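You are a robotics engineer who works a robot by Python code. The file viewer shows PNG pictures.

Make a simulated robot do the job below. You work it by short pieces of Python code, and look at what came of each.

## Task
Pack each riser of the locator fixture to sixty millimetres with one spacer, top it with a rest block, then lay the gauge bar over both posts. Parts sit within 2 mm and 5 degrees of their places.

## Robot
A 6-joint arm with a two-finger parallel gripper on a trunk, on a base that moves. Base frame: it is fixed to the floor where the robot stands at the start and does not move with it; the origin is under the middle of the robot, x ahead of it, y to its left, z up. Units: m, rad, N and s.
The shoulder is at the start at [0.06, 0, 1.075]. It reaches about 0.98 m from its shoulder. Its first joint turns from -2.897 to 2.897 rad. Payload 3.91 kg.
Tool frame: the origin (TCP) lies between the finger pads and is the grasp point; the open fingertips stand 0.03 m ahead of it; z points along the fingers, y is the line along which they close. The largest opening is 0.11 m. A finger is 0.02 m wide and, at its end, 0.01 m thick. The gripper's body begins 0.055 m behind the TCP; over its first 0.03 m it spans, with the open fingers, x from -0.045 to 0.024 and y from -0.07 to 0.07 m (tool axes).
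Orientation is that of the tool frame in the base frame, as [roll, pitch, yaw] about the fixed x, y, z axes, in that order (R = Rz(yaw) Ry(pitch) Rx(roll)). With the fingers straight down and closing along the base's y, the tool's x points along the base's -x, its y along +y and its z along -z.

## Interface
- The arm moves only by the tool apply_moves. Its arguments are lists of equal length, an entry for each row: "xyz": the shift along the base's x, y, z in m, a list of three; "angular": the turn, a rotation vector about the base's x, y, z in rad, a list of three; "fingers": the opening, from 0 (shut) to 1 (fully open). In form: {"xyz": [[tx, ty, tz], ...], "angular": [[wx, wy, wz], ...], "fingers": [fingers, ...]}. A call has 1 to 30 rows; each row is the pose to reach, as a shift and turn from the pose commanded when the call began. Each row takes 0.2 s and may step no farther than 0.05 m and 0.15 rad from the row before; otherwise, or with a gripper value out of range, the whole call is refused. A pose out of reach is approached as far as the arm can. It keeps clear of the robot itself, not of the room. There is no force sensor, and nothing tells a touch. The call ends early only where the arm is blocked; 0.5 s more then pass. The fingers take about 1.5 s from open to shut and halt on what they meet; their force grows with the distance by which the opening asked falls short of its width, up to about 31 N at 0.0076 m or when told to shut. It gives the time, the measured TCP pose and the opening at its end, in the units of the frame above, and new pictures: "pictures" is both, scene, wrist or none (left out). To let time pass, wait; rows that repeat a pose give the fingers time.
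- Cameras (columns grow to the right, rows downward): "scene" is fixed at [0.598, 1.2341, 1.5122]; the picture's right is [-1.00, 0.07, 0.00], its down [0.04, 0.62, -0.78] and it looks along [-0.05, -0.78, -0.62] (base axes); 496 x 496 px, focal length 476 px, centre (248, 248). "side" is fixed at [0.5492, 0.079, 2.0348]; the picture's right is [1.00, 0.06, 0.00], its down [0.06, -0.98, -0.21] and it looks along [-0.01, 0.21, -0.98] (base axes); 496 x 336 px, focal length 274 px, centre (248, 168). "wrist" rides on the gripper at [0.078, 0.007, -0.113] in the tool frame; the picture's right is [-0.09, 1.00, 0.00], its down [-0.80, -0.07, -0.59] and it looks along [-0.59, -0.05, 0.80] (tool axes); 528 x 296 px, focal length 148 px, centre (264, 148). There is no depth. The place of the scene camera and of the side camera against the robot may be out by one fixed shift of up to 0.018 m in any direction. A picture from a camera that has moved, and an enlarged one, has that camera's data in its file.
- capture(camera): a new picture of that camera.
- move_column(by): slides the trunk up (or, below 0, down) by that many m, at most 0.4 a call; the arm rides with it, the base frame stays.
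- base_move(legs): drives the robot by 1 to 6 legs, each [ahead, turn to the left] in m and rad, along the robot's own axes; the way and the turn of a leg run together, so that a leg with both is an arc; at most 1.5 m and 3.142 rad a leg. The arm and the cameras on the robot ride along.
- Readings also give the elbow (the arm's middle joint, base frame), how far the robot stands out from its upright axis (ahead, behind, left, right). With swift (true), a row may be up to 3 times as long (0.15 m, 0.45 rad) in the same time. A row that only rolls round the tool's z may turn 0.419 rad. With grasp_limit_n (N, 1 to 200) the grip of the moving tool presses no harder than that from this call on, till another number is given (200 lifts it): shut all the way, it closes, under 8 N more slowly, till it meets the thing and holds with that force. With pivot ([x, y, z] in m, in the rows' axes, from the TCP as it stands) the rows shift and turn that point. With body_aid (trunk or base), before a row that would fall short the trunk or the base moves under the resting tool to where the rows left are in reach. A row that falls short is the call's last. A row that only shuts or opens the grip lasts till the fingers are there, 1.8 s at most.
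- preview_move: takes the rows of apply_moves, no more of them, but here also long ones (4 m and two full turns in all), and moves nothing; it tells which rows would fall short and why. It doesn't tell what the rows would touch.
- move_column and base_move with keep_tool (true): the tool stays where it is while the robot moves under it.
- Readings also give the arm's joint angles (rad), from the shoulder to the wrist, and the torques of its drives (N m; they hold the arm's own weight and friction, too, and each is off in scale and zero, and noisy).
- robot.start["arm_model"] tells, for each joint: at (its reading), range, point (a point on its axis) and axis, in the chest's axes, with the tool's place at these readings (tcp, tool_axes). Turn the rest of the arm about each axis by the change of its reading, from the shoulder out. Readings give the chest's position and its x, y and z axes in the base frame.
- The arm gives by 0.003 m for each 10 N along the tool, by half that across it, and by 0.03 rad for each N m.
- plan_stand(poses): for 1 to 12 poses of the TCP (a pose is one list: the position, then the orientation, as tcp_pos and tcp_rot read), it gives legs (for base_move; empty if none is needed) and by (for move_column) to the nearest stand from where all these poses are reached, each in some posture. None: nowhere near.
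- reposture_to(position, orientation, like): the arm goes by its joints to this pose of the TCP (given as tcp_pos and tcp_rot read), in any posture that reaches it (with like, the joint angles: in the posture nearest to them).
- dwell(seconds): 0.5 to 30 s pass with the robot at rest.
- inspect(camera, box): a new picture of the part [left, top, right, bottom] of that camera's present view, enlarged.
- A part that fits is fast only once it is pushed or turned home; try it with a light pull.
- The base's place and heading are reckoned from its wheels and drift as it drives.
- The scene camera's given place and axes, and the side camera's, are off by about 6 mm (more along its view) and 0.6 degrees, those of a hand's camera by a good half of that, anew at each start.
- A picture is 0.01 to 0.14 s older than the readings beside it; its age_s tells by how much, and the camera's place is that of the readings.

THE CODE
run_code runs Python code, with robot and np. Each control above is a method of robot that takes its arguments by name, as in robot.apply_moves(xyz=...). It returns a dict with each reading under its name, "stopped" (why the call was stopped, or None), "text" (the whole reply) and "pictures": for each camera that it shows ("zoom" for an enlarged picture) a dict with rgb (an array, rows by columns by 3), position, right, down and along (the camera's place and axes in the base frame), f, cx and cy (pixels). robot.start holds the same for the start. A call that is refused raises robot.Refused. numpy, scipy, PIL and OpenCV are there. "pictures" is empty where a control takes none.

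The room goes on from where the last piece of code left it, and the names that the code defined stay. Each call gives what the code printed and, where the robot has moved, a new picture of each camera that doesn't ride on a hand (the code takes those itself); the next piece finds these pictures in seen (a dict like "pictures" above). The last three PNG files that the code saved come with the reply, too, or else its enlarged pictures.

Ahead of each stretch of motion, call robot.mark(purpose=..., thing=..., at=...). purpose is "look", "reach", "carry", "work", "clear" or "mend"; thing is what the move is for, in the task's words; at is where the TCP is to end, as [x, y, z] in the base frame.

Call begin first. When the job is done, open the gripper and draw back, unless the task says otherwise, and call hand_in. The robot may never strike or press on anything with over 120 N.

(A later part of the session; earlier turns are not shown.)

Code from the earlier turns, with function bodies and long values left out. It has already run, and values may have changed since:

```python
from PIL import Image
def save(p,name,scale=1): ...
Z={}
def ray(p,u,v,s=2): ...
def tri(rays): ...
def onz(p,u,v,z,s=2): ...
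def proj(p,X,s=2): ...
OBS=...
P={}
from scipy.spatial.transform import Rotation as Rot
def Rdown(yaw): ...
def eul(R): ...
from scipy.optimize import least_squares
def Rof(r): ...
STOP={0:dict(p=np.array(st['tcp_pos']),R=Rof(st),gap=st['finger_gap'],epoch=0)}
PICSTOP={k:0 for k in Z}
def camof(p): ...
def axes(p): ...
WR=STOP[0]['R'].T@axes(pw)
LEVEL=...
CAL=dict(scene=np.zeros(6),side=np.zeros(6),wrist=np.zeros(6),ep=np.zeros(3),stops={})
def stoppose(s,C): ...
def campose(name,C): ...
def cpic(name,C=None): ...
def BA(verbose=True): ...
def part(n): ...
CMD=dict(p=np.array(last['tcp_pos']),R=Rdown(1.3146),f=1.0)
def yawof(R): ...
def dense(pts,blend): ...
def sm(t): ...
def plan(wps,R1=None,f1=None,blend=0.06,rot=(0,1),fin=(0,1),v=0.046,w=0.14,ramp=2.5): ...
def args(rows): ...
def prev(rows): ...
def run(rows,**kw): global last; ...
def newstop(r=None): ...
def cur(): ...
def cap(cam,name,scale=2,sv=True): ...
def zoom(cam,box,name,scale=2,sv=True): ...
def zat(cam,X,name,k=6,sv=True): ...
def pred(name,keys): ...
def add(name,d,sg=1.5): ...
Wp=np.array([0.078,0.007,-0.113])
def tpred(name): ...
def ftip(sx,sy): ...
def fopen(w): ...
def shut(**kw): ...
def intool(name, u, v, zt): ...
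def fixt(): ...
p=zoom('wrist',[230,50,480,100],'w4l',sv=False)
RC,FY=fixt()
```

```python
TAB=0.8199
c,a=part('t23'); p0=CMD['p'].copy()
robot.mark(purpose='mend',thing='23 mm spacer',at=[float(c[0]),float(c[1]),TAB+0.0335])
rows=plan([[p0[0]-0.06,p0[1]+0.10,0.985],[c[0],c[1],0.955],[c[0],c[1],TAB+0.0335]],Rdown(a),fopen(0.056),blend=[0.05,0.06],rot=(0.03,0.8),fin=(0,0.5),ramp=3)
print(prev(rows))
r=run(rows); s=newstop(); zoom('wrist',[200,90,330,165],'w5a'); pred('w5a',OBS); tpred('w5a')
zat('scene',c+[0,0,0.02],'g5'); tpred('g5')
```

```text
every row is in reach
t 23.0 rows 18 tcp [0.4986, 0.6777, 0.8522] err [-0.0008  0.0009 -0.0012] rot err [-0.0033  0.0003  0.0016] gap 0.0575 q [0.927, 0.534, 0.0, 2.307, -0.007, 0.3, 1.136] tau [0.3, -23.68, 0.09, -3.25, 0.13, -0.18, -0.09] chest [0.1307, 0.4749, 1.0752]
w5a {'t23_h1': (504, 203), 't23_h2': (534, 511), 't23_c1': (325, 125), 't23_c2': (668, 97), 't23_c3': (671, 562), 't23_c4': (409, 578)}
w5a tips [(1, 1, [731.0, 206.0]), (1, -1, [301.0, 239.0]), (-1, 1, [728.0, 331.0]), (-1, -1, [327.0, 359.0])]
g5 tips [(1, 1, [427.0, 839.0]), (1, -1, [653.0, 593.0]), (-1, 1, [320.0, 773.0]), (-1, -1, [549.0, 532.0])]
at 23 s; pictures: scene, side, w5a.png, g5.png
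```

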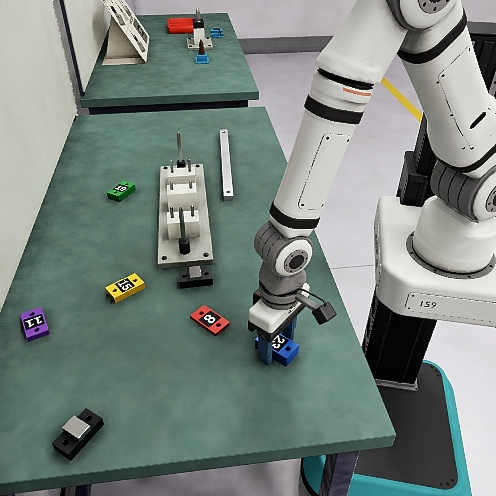

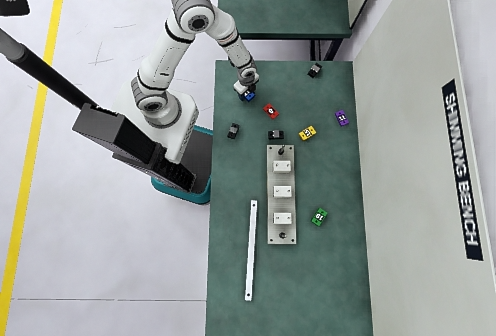

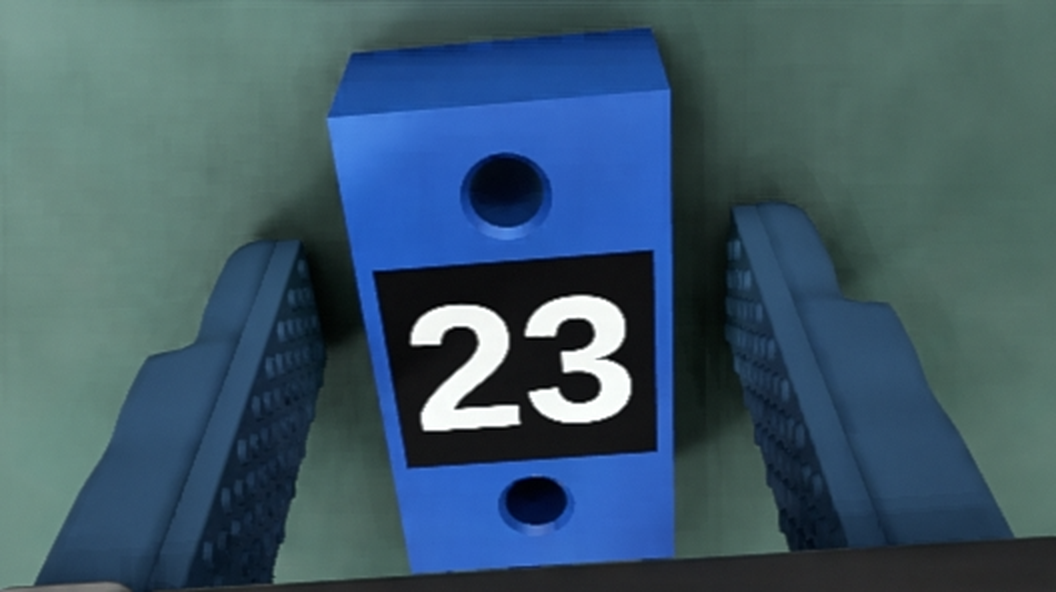

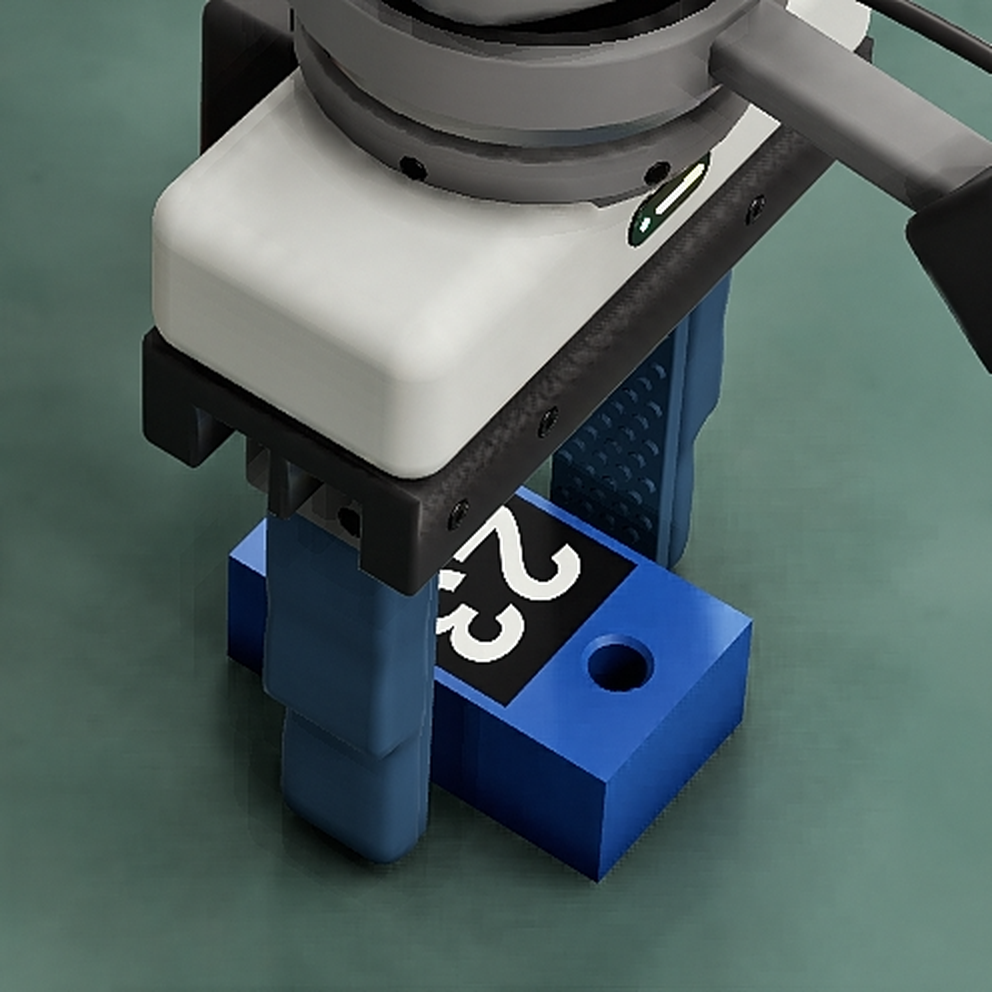

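```python
r=shut(); s=newstop(); zoom('wrist',[200,90,330,165],'w6a')
p0=CMD['p'].copy()
r=run(plan([p0+[0,0,0.04]],v=0.015,ramp=2)); s=newstop(); zoom('wrist',[200,90,330,165],'w7a')
zat('scene',CMD['p']+[0,0,-0.01],'g7')
```

```text
t 23.7 rows 1 tcp [0.4984, 0.6762, 0.8533] err [-0.001  -0.0006 -0.0001] rot err [-0.0018 -0.0011  0.0016] gap 0.038 q [0.927, 0.532, 0.0, 2.307, -0.007, 0.3, 1.136] tau [-0.25, -23.14, 0.01, -3.45, 0.18, -0.14, -0.14] chest [0.1306, 0.4748, 1.0751]
t 25.1 rows 5 tcp [0.4994, 0.6783, 0.8925] err [-0.      0.0015 -0.0009] rot err [-0.0018 -0.0011  0.0016] gap 0.038 q [0.925, 0.428, 0.0, 2.306, -0.005, 0.407, 1.134] tau [-0.52, -23.81, -0.01, -4.57, -0.11, -0.18, 0.01] chest [0.1306, 0.4749, 1.0751]
at 25 s; pictures: scene, side, w6a.png, w7a.png, g7.png
```

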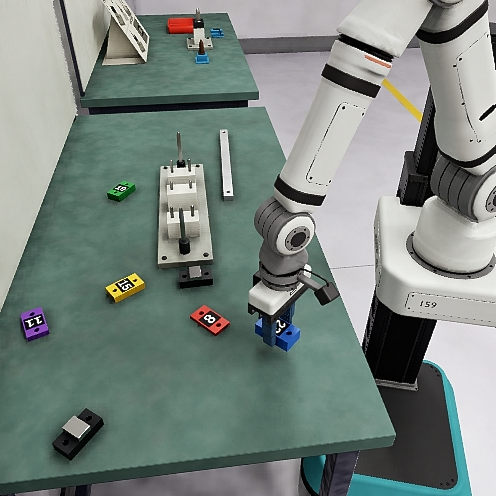

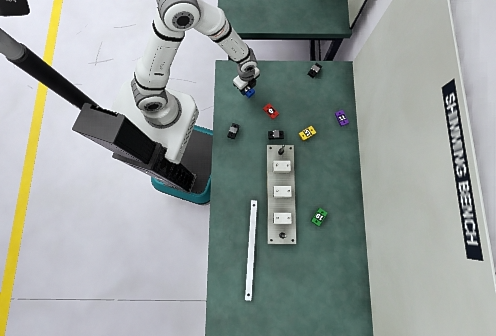

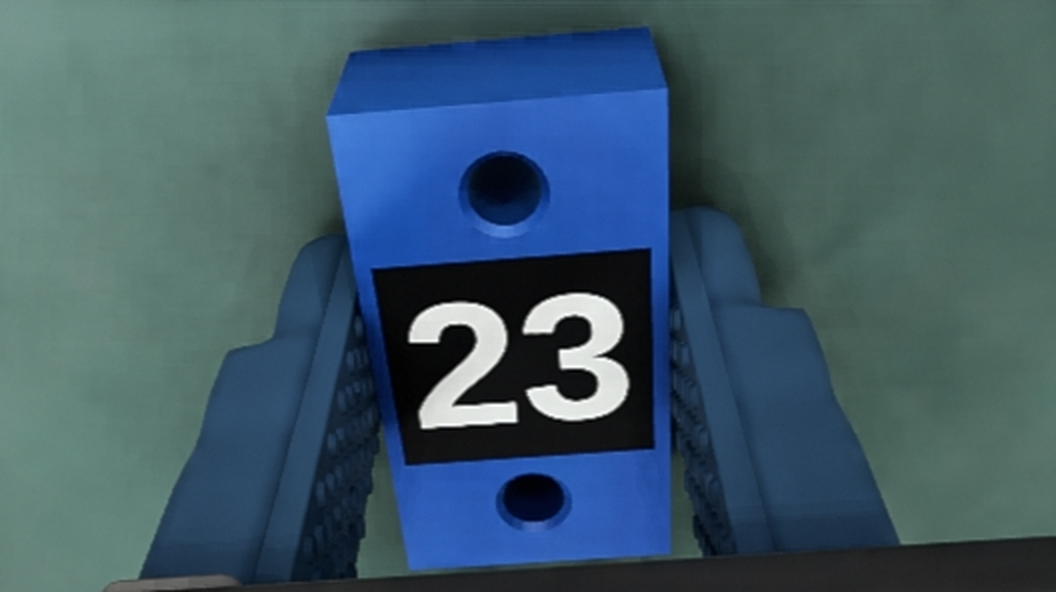

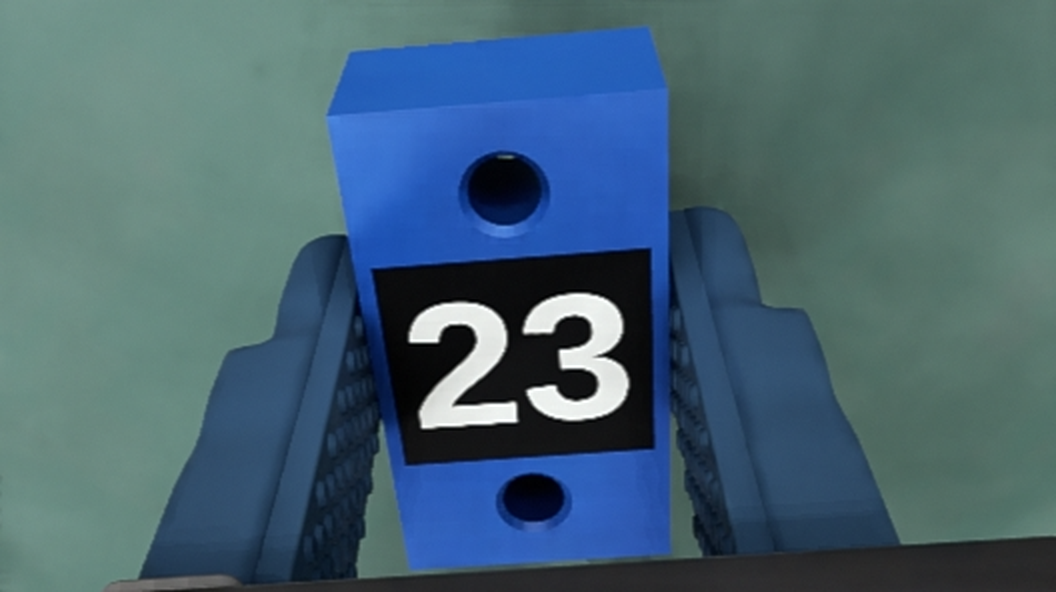

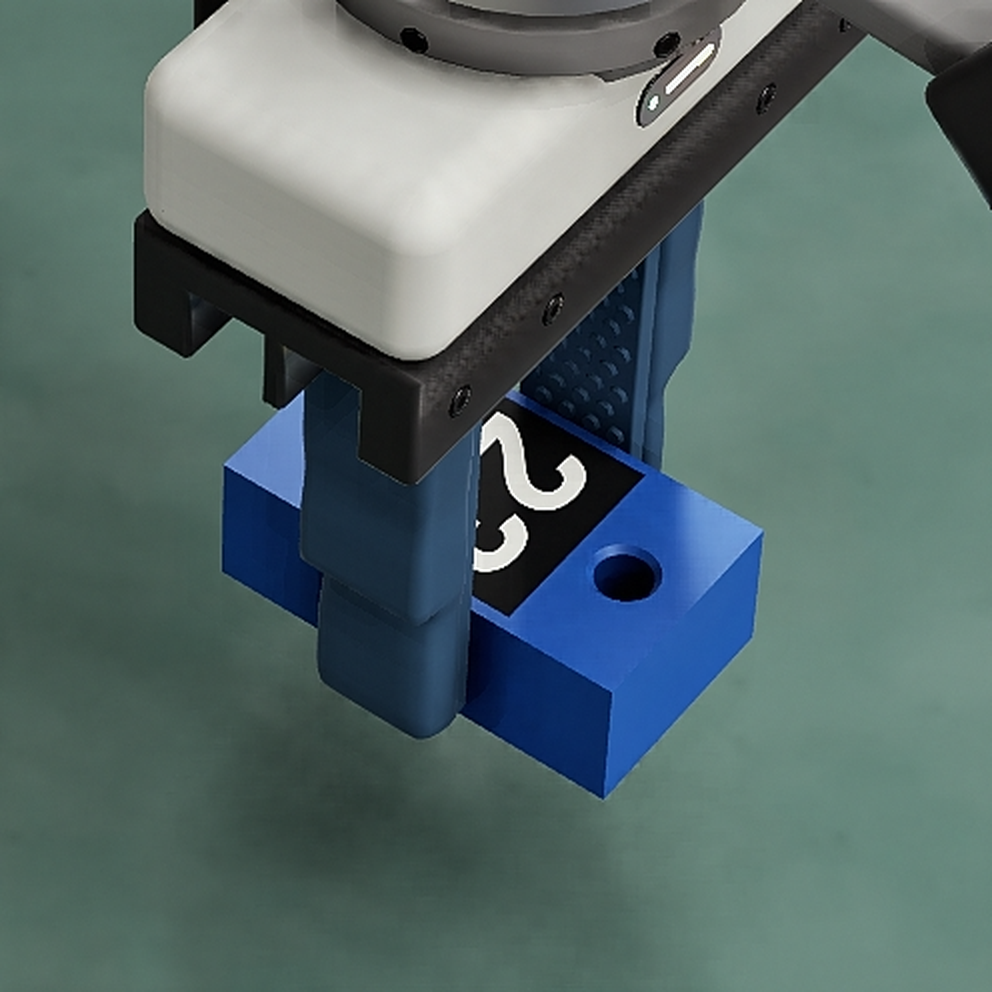

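```python
def wcam(name):
    d=CAL['wrist']; A=Rot.from_rotvec(d[3:]).as_matrix()@WR; p=Z[name]
    return dict(position=Wp+d[:3],right=A[:,0],down=A[:,1],along=A[:,2],f=p['f'],cx=p['cx'],cy=p['cy'])
def model(W,T,L=0.068,H=0.023):
    m={'h1':(H,0,0),'h2':(-H,0,0),'c1':(L/2,-W/2,0),'c2':(L/2,W/2,0),'c3':(-L/2,W/2,0),'c4':(-L/2,-W/2,0)}
    for i in '1234': m['b'+i]=m['c'+i][:2]+(T,)
    return {k:np.array(v,float) for k,v in m.items()}
def inhand(name,obs,m,z0,sz=0.0007):
    c=wcam(name)
    def res(x):
        R=Rot.from_rotvec(x[3:]).as_matrix()
        return np.concatenate([(proj(c,x[:3]+R@m[k])-uv)/1.5 for k,uv in obs.items()]+[[(x[2]-z0)/sz],x[3:]/0.02])
    s=least_squares(res,[0,0,z0,0,0,0],x_scale=0.001); print('in hand',s.x,'max res px',np.abs(s.fun[:-4]).max()*1.5); return s.x
H=inhand('w7a',dict(h1=(504,194),h2=(533,502),c1=(327,116),c2=(668,88),c3=(670,555),c4=(408,570),b1=(349,52),b2=(649,27)),model(0.0378,0.023),0.0097)
# map in commanded coordinates
OFF=np.mean([S['p']-S['cmd']['p'] for s,S in STOP.items() if s>=2],0); print('reading - command',OFF)
def rebase(S):
    if 'read' not in S: S['read']=(S['p'].copy(),S['R'].copy())
    rp,rR=S['read']; S['p']=0.7*S['cmd']['p']+0.3*(rp-OFF)
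    S['R']=Rot.from_rotvec(0.5*Rot.from_matrix(rR@S['cmd']['R'].T).as_rotvec()).as_matrix()@S['cmd']['R']
for s,S in STOP.items():
    if s>=1: rebase(S)
STOP[0]['p']=np.array([0.3083,0.2540,1.1603])-OFF*[0,0,1]
_ns=newstop
def newstop(r=None):
    s=_ns(r); rebase(STOP[s]); return s
add('w5a',{'t23_h1':(506,196),'t23_h2':(536,505),'t23_c1':(328,118),'t23_c2':(671,89)})
D=BA(); RC,FY=fixt(); print(RC,np.degrees(FY),part('s8'))
```

```text
in hand [-0.0006 -0.0001  0.0101  0.0035  0.0021  0.0032] max res px 1.5528887088972851
reading - command [-0.0007  0.0002 -0.0009]
scene [-0.0064 -0.0077 -0.0133 -0.      0.0023 -0.0045]
side [-0.0036 -0.0096 -0.011   0.0007 -0.0009  0.0025]
wrist [ 0.     -0.0009 -0.0044 -0.      0.0025 -0.0057]
ep [-0.0027 -0.0083  0.0021]
wrist sd [0.0003 0.0002 0.0003 0.0011 0.0013 0.0012]
p2n [0.6585 0.2192 0.9096] sd [0.0004 0.0004 0.0004]
{'a1': 1.0, 'b1': 1.3, 'a2': 1.3, 'b2': 1.7, 'w4a': 1.4, 'w4c': 2.2, 'b3': 1.6, 'w4b': 1.2, 'w0e': 1.1, 'a4': 1.0, 'b4': 3.1, 'w1b': 1.3, 'a5': 1.0, 'b5': 2.6, 'a7': 0.6, 'b6': 1.8, 'w0a': 1.1, 'w1a': 1.1, 'w2a': 1.0, 'a6': 1.0, 'w0b': 0.8, 'a8': 1.4, 'b7': 2.2, 'w0d': 1.3, 'w1c': 1.1, 'w2b': 0.7, 'a9': 1.2, 'b8': 0.9, 'w0c': 0.4, 'a10': 0.5, 'b10': 1.3, 'w5a': 0.3, 'T0w0b': 2.7, 'T1w0b': 1.1, 'T2w0c': 2.9, 'T3w0c': 1.2, 'T4g0': 3.1, 'T5g0': 2.6, 'T6g2': 1.2, 'T7g2': 0.9, 'T8w2a': 2.1, 'T9w2a': 1.9, 'T10w2a': 2.6}
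{0: array([-0.    , -0.    , -0.0003,  0.0001, -0.0009,  0.    ]), 1: array([ 0.0001, -0.0001,  0.0002, -0.0011,  0.0002,  0.0004]), 2: array([ 0.    ,  0.0002, -0.    ,  0.0007, -0.0008,  0.0002]), 3: array([ 0.,  0.,  0., -0., -0.,  0.]), 4: array([-0.0001, -0.    ,  0.0001, -0.0006,  0.0003,  0.0007]), 5: array([ 0.0001, -0.    ,  0.    ,  0.    , -0.    , -0.0001]), 6: array([-0., -0., -0., -0., -0.,  0.]), 7: array([ 0.,  0.,  0., -0., -0., -0.])}
[array([0.6752, 0.3302, 0.9096]), array([0.6816, 0.2205, 0.9095]), array([0.6877, 0.1108, 0.9096])] 3.2881573232096093 (array([0.6185, 0.5988, 0.8286]), np.float64(-0.7955723490047049))
at 25 s; pictures: none, as the robot has not moved
```

```python
TAB=P['s8_h1'][2]-0.008; PLATE=P['plAn'][2]; print(TAB,PLATE,P['r3_An'][2]-PLATE,P['r2_An'][2]-PLATE,P['r1_An'][2]-PLATE)
def target(xy,yaw,H,T):
    # TCP xy and R so that the held part's bottom centre is over xy with the given yaw
    R=Rdown(yaw+H[5]); b=H[:3]+Rot.from_rotvec(H[3:]).as_matrix()@[0,0,T]
    return np.array(xy[:2])-(R@b)[:2],R,b[2]
xy,R,dz=target(RC[2],FY,H,0.023); print(xy,dz)
p0=CMD['p'].copy()
robot.mark(purpose='carry',thing='23 mm spacer',at=[float(xy[0]),float(xy[1]),float(PLATE+0.037+dz)])
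rows=plan([[p0[0]+0.01,p0[1]-0.03,0.965],[xy[0]-0.03,xy[1]+0.08,0.99],[xy[0],xy[1],0.982],[xy[0],xy[1],RC[2][2]+dz+0.014]],R,0.0,blend=[0.07,0.05,0.02],rot=(0.05,0.85),v=0.04,ramp=4)
r=run(rows); s=newstop(); p=cap('wrist','w8',sv=False)
zoom('wrist',[180,62,330,170],'w8a'); pred('w8a',OBS)
zoom('wrist',[330,62,500,160],'w8b'); pred('w8b',OBS)
zat('scene',RC[2]+[0,0,0.01],'g8'); pred('g8',OBS)
```

```text
0.8206373368540327 0.8354517763727856 0.0373473700375101 0.05230618217055771 0.04555896019825201
[0.6872 0.1109] 0.03310837486012453
t 30.3 rows 21 tcp [0.6869, 0.1105, 0.9557] err [-0.0003 -0.0004 -0.001 ] rot err [ 0.0035  0.0012 -0.001 ] gap 0.038 q [1.976, 0.908, 0.0, 1.124, 0.002, 1.114, -0.723] tau [-0.37, -43.93, -0.12, -8.65, -0.13, -0.15, -0.02] chest [0.1308, 0.4744, 1.0751]
w8a {'postB_tip': (194, 448), 'p3n': (569, 214), 'p3f': (585, 406), 'boltBn': (220, 68), 'boltBf': (313, 370), 'plBn': (151, 7), 'plBf': (285, 404), 'r2_Bn': (979, 87), 'r2_Bf': (922, 381), 'r3_An': (659, 98), 'r3_Af': (664, 369), 'r3_Bn': (471, 115), 'r3_Bf': (509, 381)}
w8b {'p1n': (862, 136), 'p1f': (695, 374), 'p2n': (215, 188), 'p2f': (146, 412), 'boltAf': (741, 306), 'plAf': (743, 344), 'r1_An': (862, 19), 'r1_Af': (640, 359), 'r1_Bn': (626, 40), 'r1_Bf': (452, 373), 'r2_An': (291, 76), 'r2_Af': (182, 406), 'r2_Bn': (59, 96), 's15_h1': (806, 462), 's15_h2': (804, 552), 's15_c1': (884, 407), 's15_c2': (873, 546), 's15_c4': (731, 471), 'kA_c3': (1014, 179)}
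g8 {'postB_tip': (480, 212), 'p2n': (626, 788), 'p2f': (395, 803), 'p3n': (609, 530), 'p3f': (395, 542), 'boltBn': (712, 608), 'boltBf': (329, 631), 'plBn': (772, 592), 'plBf': (269, 621), 'r2_An': (701, 932), 'r2_Af': (344, 957), 'r2_Bn': (691, 822), 'r2_Bf': (343, 845), 'r3_An': (683, 726), 'r3_Af': (354, 746), 'r3_Bn': (674, 628), 'r3_Bf': (353, 647), 'bar_c3': (978, 181)}
at 30 s; pictures: scene, side, w8a.png, w8b.png, g8.png
```

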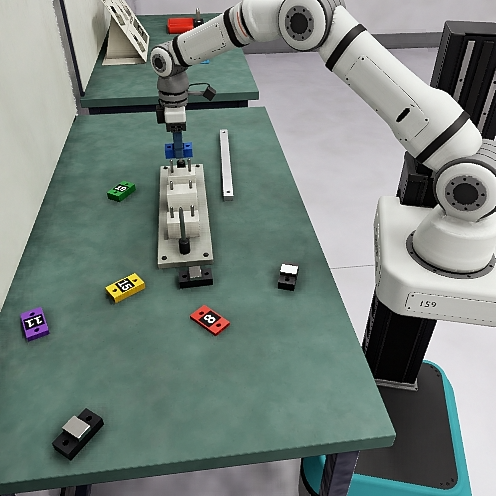

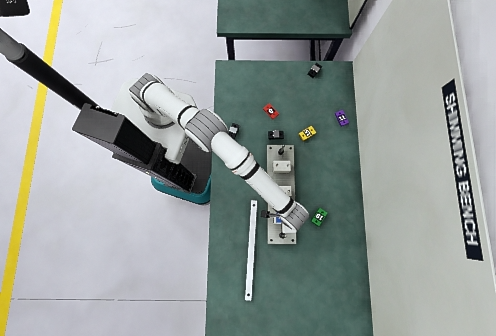

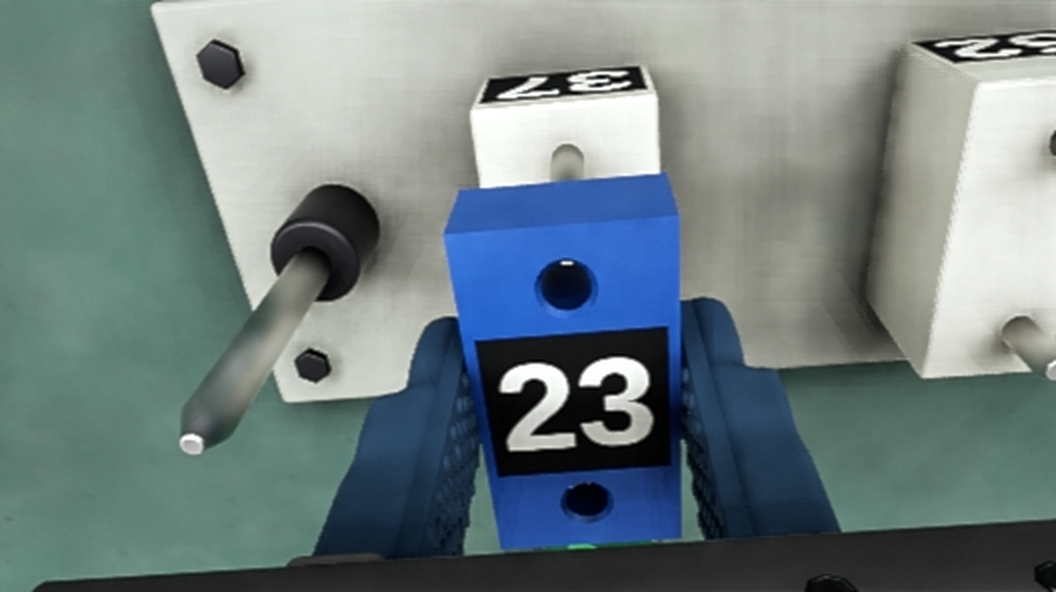

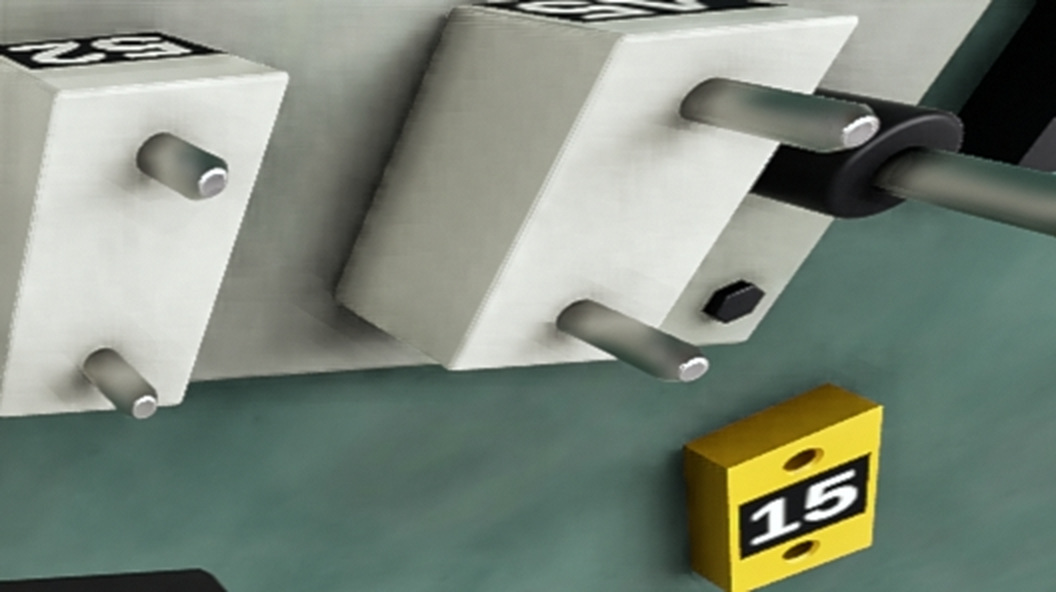

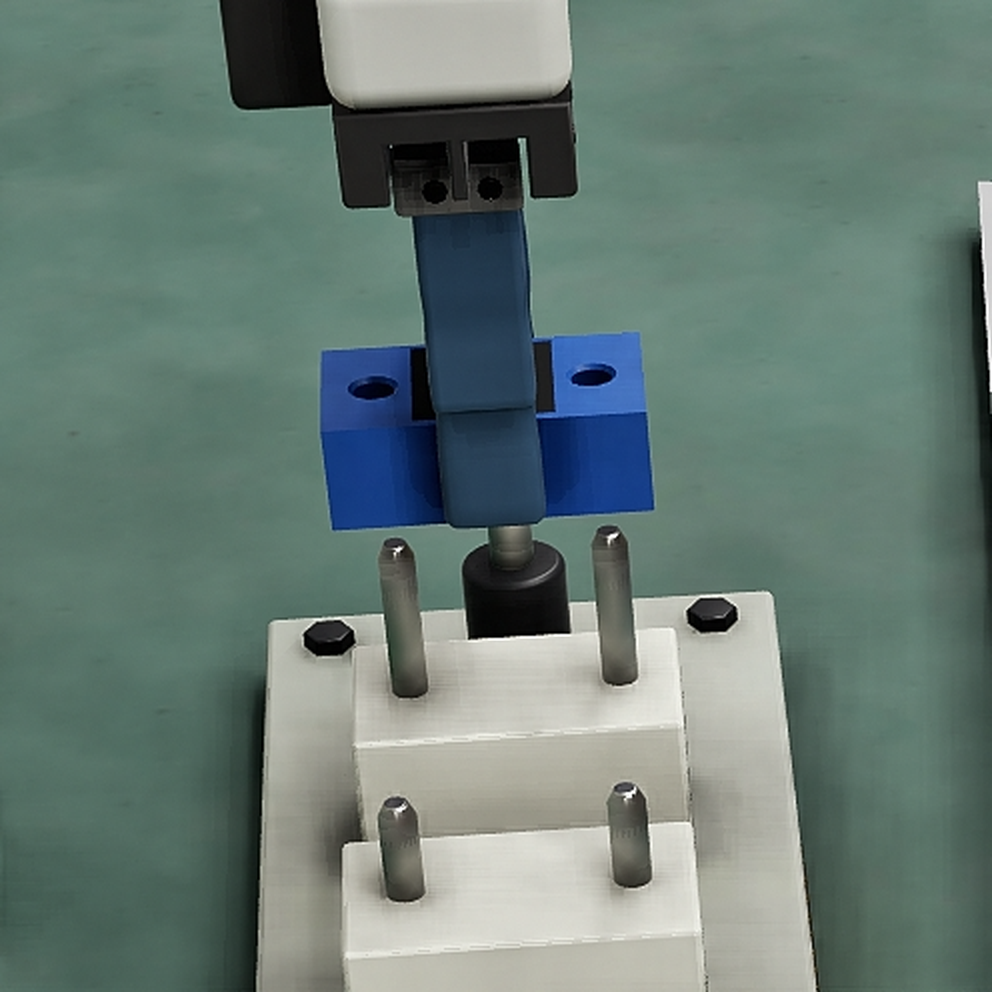

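```python
def local(wobs,pobs,m,H0,verbose=True):
    """wobs: {pic:{map point:uv}}, pobs: {pic:{model point:uv}} -> tool pose in map, in-hand pose"""
    s=cur(); S=STOP[s]
    def poses(x):
        tR=Rot.from_rotvec(x[3:6]).as_matrix()@S['R']; tp=S['p']+x[:3]; hR=Rot.from_rotvec(x[9:12]).as_matrix()
        return tp,tR,x[6:9],hR
    def res(x):
        tp,tR,hp,hR=poses(x); r=[]
        for n,o in wobs.items():
            c=wcam(n); r+=[(proj(c,tR.T@(P[k]-tp))-uv)/2 for k,uv in o.items()]
        for n,o in pobs.items():
            if camof(Z[n])=='wrist': c=wcam(n); r+=[(proj(c,hp+hR@m[k])-uv)/1.5 for k,uv in o.items()]
            else: c=cpic(n); r+=[(proj(c,tp+tR@(hp+hR@m[k]))-uv)/1.5 for k,uv in o.items()]
        r+=[x[:3]/0.001,x[3:6]/0.003,(x[6:9]-H0[:3])/0.001,(x[9:]-H0[3:])/0.01]
        return np.concatenate(r)
    sol=least_squares(res,np.r_[np.zeros(6),H0],x_scale=0.001,loss='soft_l1',f_scale=2); tp,tR,hp,hR=poses(sol.x)
    if verbose: print('tool - cmd',tp-CMD['p'],Rot.from_matrix(tR@CMD['R'].T).as_rotvec(),'in hand',sol.x[6:],'max res',np.abs(sol.fun[:-12]).max().round(1))
    return tp,tR,sol.x[6:]
def miss(tp,tR,H,m,T,pins):
    hR=Rot.from_rotvec(H[3:]).as_matrix(); b=[tp+tR@(H[:3]+hR@(m[k]+[0,0,T])) for k in ('h1','h2')]
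    e=[b[i]-pins[i] for i in (0,1)]; d=b[1]-b[0]; dp=pins[1]-pins[0]
    dy=np.arctan2(np.cross(dp,d)[2],dp[:2]@d[:2]); print('hole - pin',e,'yaw err',np.degrees(dy).round(2),'axis',(tR@hR)[:,2]); return (e[0]+e[1])/2,dy
def pins(i):
    u=np.array([np.cos(FY),np.sin(FY),0]); return [RC[i]-0.023*u,RC[i]+0.023*u]
wo={'w8a':dict(postB_tip=(191,444),boltBn=(219,63),boltBf=(312,366),r3_An=(657,93),r3_Bn=(470,109),plBf=(283,402),r2_Bn=(978,82),r2_Bf=(921,377)),
'w8b':dict(p1n=(860,130),p1f=(693,369),p2n=(213,182),p2f=(145,407),r1_An=(859,15),r1_Bn=(623,36),r1_Bf=(449,370),r2_An=(289,71),r2_Af=(181,404),s15_h1=(803,459),s15_h2=(801,549),s15_c1=(883,405),s15_c2=(872,546),s15_c4=(728,468))}
po={'w8a':dict(h1=(566,287),h2=(586,501),c1=(444,234),c2=(679,213),b1=(459,190),b2=(666,172)),
'g8':dict(h1=(592,374),h2=(373,387),c2=(646,412),c3=(321,431),c1=(639,332),c4=(321,351),b2=(654,510),b3=(332,530))}
m23=model(0.0378,0.023)
tp,tR,H1=local(wo,po,m23,H); e,dy=miss(tp,tR,H1,m23,0.023,pins(2))
tp,tR,H2=local(wo,{'w8a':po['w8a']},m23,H); miss(tp,tR,H2,m23,0.023,pins(2))
```

```text
tool - cmd [0.0009 0.0001 0.0004] [0.0024 0.0008 0.    ] in hand [-0.0006 -0.0001  0.0106  0.0023  0.0005 -0.0007] max res 1.1
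hole - pin [array([0.001 , 0.0002, 0.014 ]), array([0.001 , 0.0003, 0.0139])] yaw err 0.23 axis [-0.0011  0.     -1.    ]
tool - cmd [0.001  0.0001 0.0004] [0.0024 0.0011 0.0002] in hand [-0.0007 -0.0001  0.0108  0.0053 -0.0015  0.0007] max res 1.2
hole - pin [array([0.0012, 0.0001, 0.0138]), array([0.0012, 0.0002, 0.0138])] yaw err 0.16 axis [ 0.0007 -0.0028 -1.    ]
at 30 s; pictures: none, as the robot has not moved
```

```python
def lower(e,dy,drop,v=0.011):
    p0=CMD['p'].copy(); xy=p0[:2]-e[:2]; R=Rot.from_rotvec([0,0,-dy]).as_matrix()@CMD['R']
    share=min(0.5,0.006/drop)
    return run(plan([[xy[0],xy[1],p0[2]-0.005],[xy[0],xy[1],p0[2]-drop]],R,blend=0.002,rot=(0,share),v=v,ramp=2))
drop=e[2]+RC[2][2]-(PLATE+0.0372); print(drop)
r=lower(e,dy,drop); s=newstop()
zoom('wrist',[180,62,330,170],'w9a'); pred('w9a',OBS)
zat('scene',RC[2]+[0,0,0.0],'g9')
```

```text
0.0508731177607894
t 32.0 rows 7 tcp [0.6858, 0.1112, 0.9054] err [-0.0004  0.0006 -0.0004] rot err [-0.0005 -0.002   0.0009] gap 0.038 q [1.977, 0.962, 0.0, 1.159, 0.002, 1.019, -0.721] tau [-1.12, -43.53, -0.01, -7.9, 0.21, 0.05, -0.07] chest [0.1295, 0.4739, 1.0758]
w9a {'p3n': (567, 331), 'p3f': (588, 552), 'boltBn': (138, 120), 'boltBf': (268, 463), 'plBn': (50, 45), 'plBf': (238, 497), 'r2_Bf': (1004, 503), 'r3_An': (683, 165), 'r3_Af': (684, 479), 'r3_Bn': (442, 186), 'r3_Bf': (496, 493)}
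at 32 s; pictures: scene, side, w9a.png, g9.png
```

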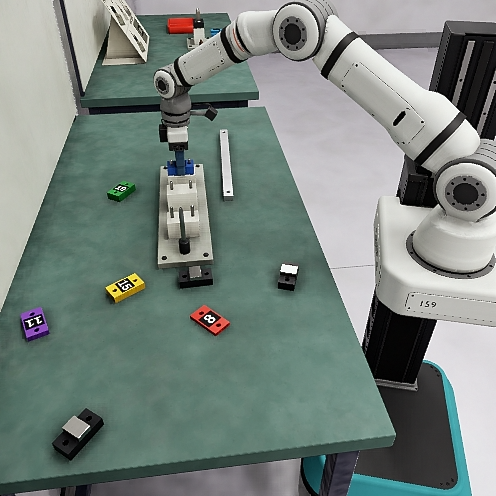

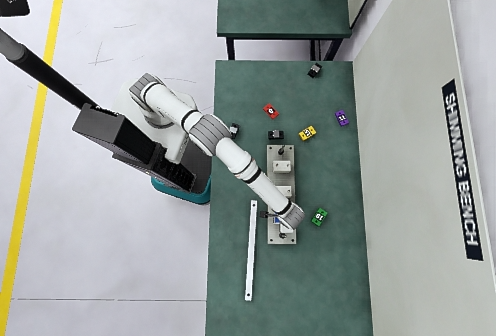

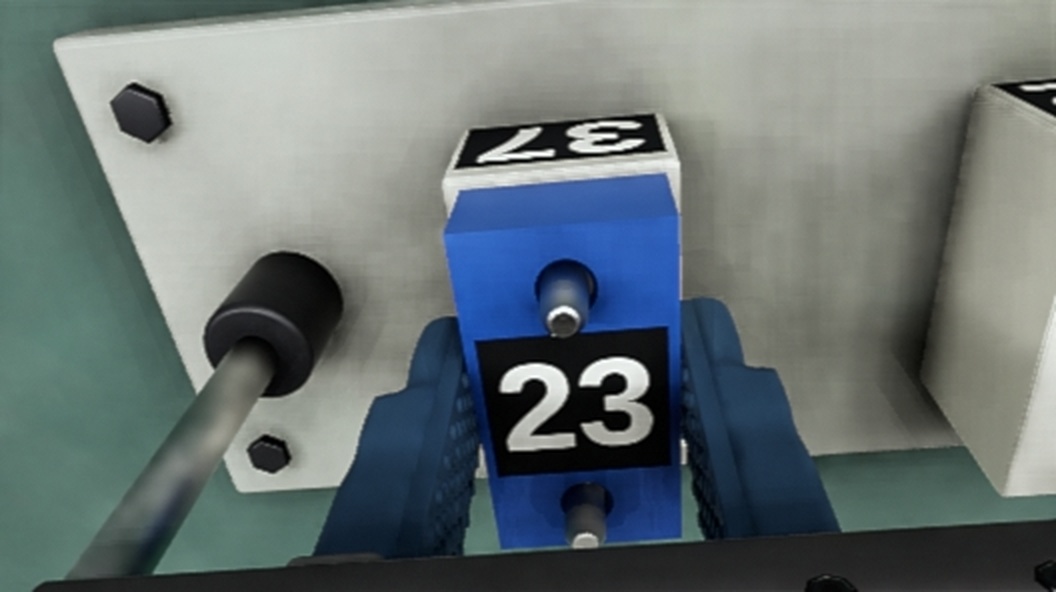

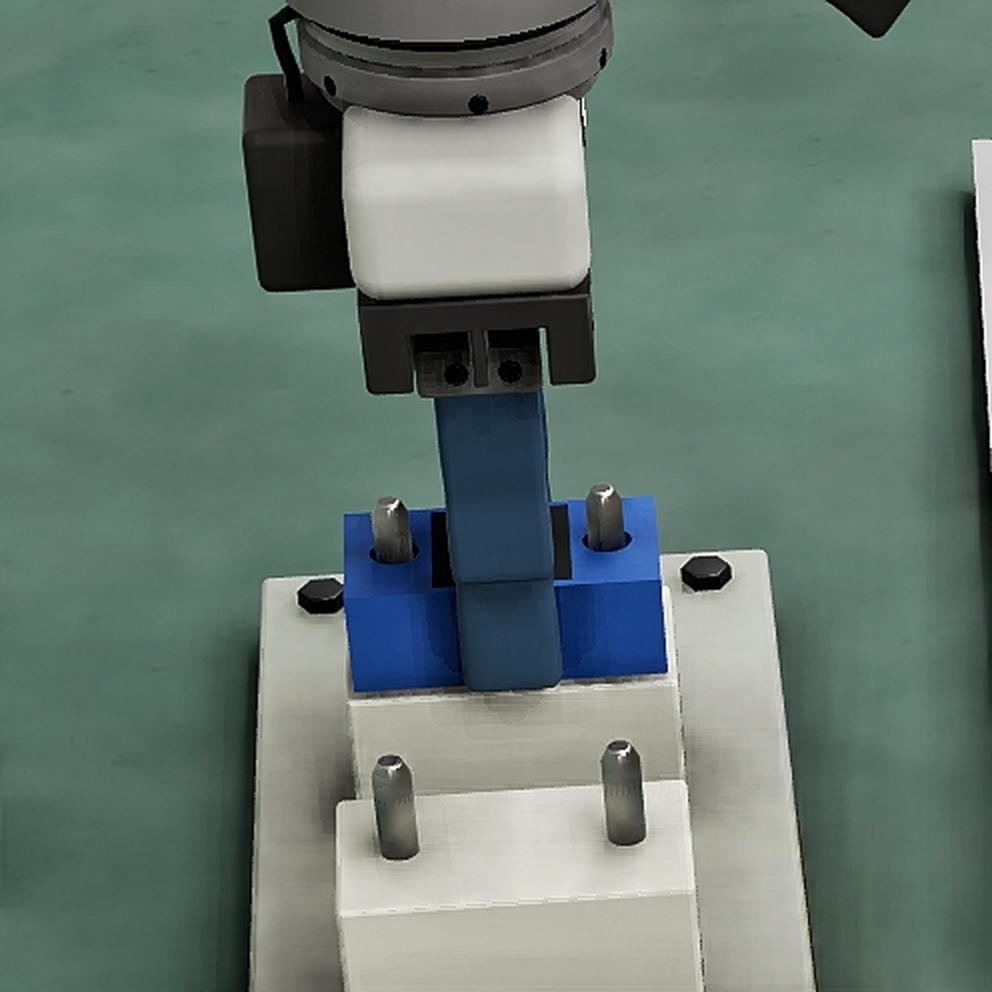

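```python
zoom('scene',[150,85,232,167],'g9c')
tp,tR=stoppose(cur(),CAL)
zat('side',tp+tR@[0.04,0,-0.12],'g9s')
def toolplane(name,u,v,ax,val):
    tp,tR=stoppose(PICSTOP[name],CAL); o,d=ray(cpic(name),u,v); o=tR.T@(o-tp); d=tR.T@d
    return o+d*(val-o[ax])/d[ax]
print([toolplane('w8',u,v,0,0.024) for u,v in [(330,338),(722,313),(291,392),(769,370)]])
print([toolplane('w8',u,v,0,0.018) for u,v in [(210,520),(862,505)]])
print([toolplane('g8',u,v,0,x) for u,v,x in [(578,197,0.024),(343,208,-0.024)]])
```

```text
[array([ 0.024 , -0.0539, -0.0574]), array([ 0.024 ,  0.0533, -0.0571]), array([ 0.024 , -0.0534, -0.0752]), array([ 0.024 ,  0.0532, -0.076 ])]
[array([ 0.018 , -0.0569, -0.098 ]), array([ 0.018 ,  0.0557, -0.0989])]
[array([ 0.024 ,  0.3315, -0.181 ]), array([-0.024 ,  0.0505, -0.0535])]
at 32 s; pictures: g9c.png, g9s.png
```

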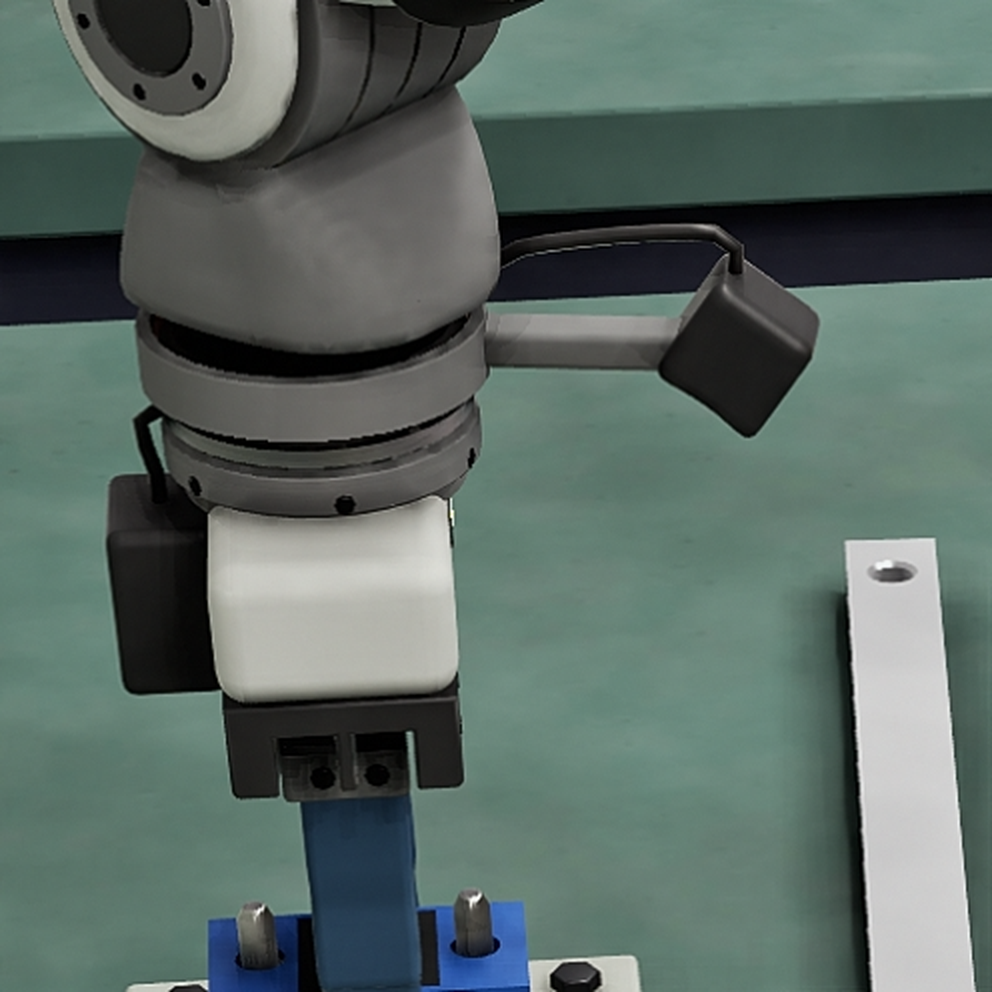

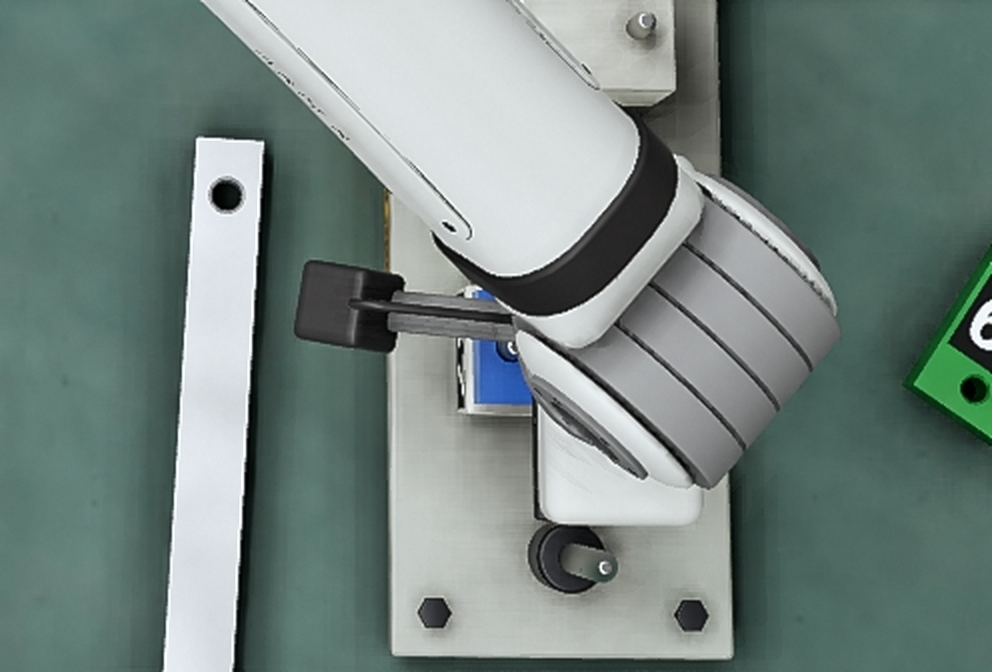

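```python
def release(w): return run([(CMD['p'].copy(),CMD['R'].copy(),fopen(w))])
p0=CMD['p'].copy()
robot.mark(purpose='clear',thing='23 mm spacer',at=[float(p0[0]),float(p0[1]),0.97])
r=release(0.054)
c,a=part('s15'); zg=TAB+0.032
robot.mark(purpose='reach',thing='15 mm spacer',at=[float(c[0]),float(c[1]),float(zg)])
rows=plan([[p0[0],p0[1],0.985],[c[0],c[1],0.965],[c[0],c[1],zg]],Rdown(a),fopen(0.054),blend=[0.04,0.07],rot=(0.12,0.8),ramp=3)
print(prev(rows)); print(np.array([x[0] for x in rows]))
r=run(rows); s=newstop(); zoom('wrist',[200,85,330,160],'w10a'); pred('w10a',OBS); tpred('w10a')
zat('scene',c+[0,0,0.02],'g10'); tpred('g10')
zat('scene',RC[2],'g10b')
```

```text
t 32.8 rows 1 tcp [0.6865, 0.1111, 0.905] err [ 0.0003  0.0005 -0.0008] rot err [-0.0005 -0.002   0.0009] gap 0.0545 q [1.977, 0.962, 0.0, 1.161, 0.002, 1.018, -0.721] tau [-0.02, -38.59, 0.03, -7.45, 0.02, -0.1, -0.08] chest [0.1292, 0.4743, 1.0759]
every row is in reach
[[0.6862 0.1106 0.9129]
 [0.6862 0.1106 0.9343]
 [0.6876 0.116  0.9689]
 [0.6973 0.1526 0.9829]
 [0.7082 0.1938 0.9807]
 [0.7191 0.235  0.9786]
 [0.73   0.2762 0.9765]
 [0.7409 0.3175 0.9744]
 [0.7517 0.3587 0.9723]
 [0.7626 0.3999 0.9702]
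 [0.7735 0.4411 0.9678]
 [0.7836 0.4792 0.953 ]
 [0.7888 0.499  0.9165]
 [0.7893 0.5009 0.8811]
 [0.7893 0.5009 0.8598]
 [0.7893 0.5009 0.8526]]
t 36.5 rows 16 tcp [0.7898, 0.5018, 0.8536] err [0.0005 0.0009 0.001 ] rot err [-0.0025  0.0007  0.0013] gap 0.0545 q [1.363, 0.944, 0.0, 1.365, 0.002, 0.833, -0.684] tau [0.0, -38.43, -0.3, -6.42, -0.02, -0.15, -0.08] chest [0.1296, 0.4735, 1.0751]
w10a {'s15_h1': (507, 200), 's15_h2': (534, 505), 's15_c1': (660, 98), 's15_c2': (665, 557), 's15_c3': (413, 574), 's15_c4': (335, 124)}
w10a tips [(1, 1, [720.0, 247.0]), (1, -1, [312.0, 278.0]), (-1, 1, [717.0, 371.0]), (-1, -1, [337.0, 398.0])]
g10 tips [(1, 1, [657.0, 702.0]), (1, -1, [494.0, 532.0]), (-1, 1, [555.0, 754.0]), (-1, -1, [394.0, 581.0])]
at 36 s; pictures: scene, side, w10a.png, g10.png, g10b.png
```

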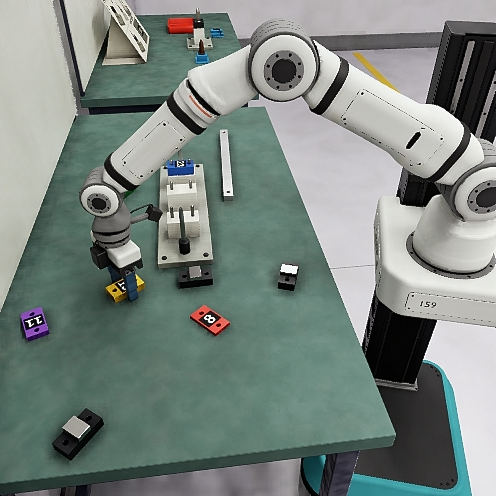

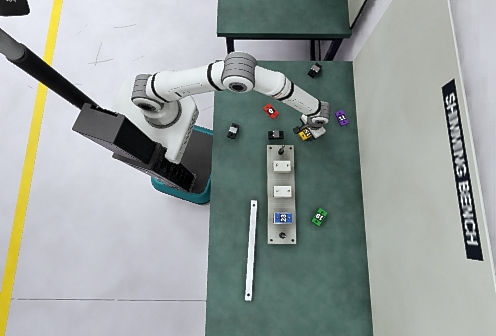

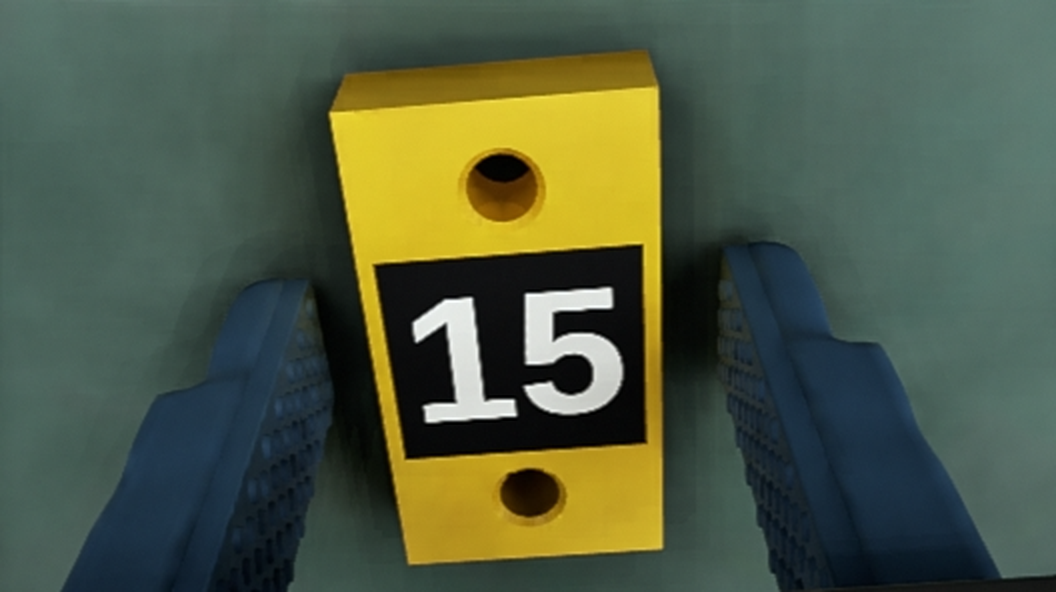

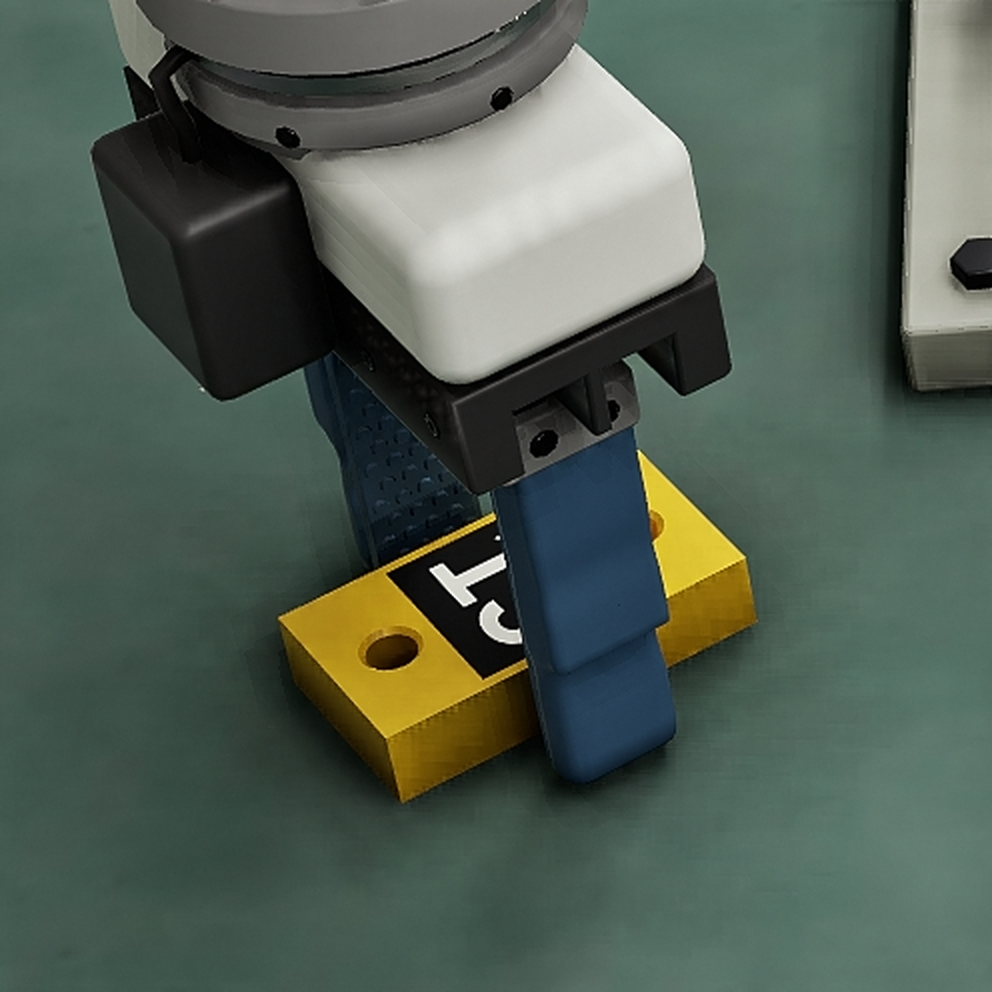

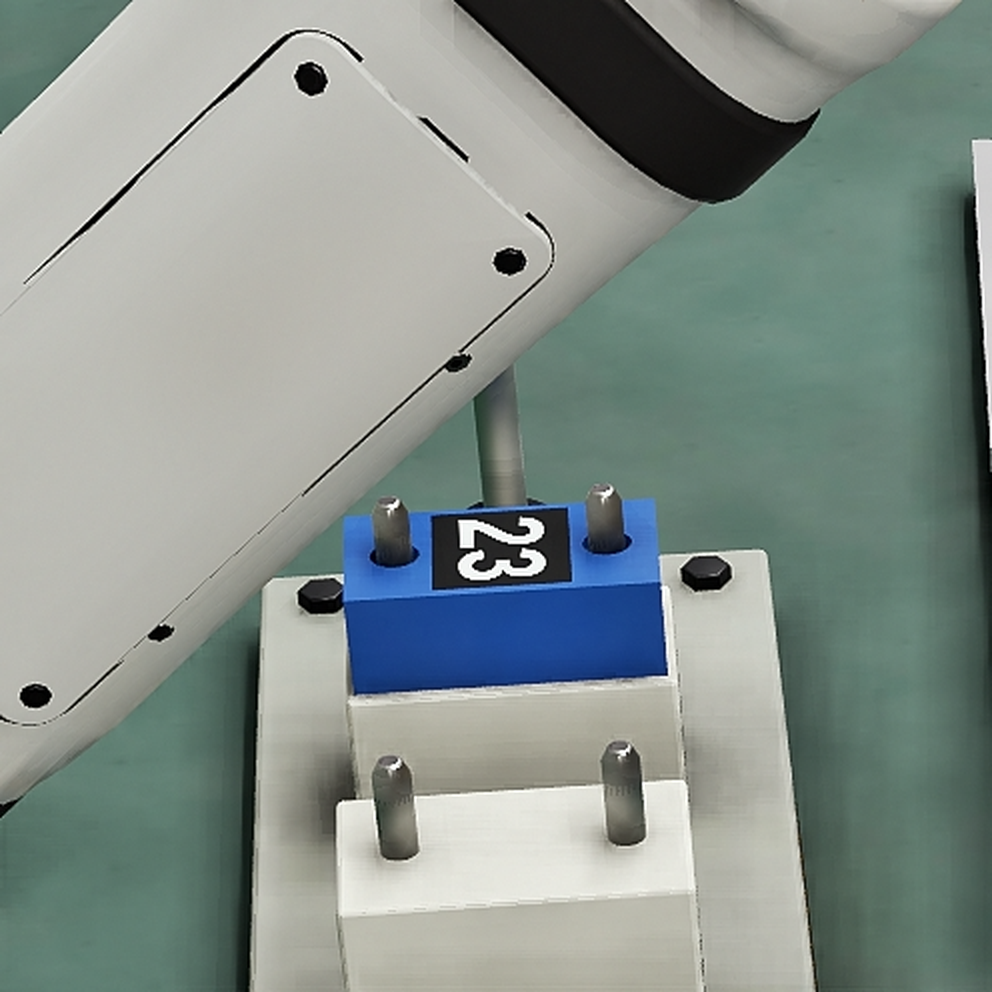

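```python
r=shut(); s=newstop(); zoom('wrist',[200,85,330,160],'w11a')
```

```text
t 37.6 rows 1 tcp [0.7899, 0.5017, 0.8535] err [0.0006 0.0008 0.0009] rot err [0.0005 0.0004 0.0013] gap 0.038 q [1.363, 0.944, 0.0, 1.365, 0.002, 0.833, -0.686] tau [-0.03, -37.64, 0.04, -6.62, 0.01, -0.05, -0.03] chest [0.1296, 0.4734, 1.0751]
at 38 s; pictures: scene, side, w11a.png
```

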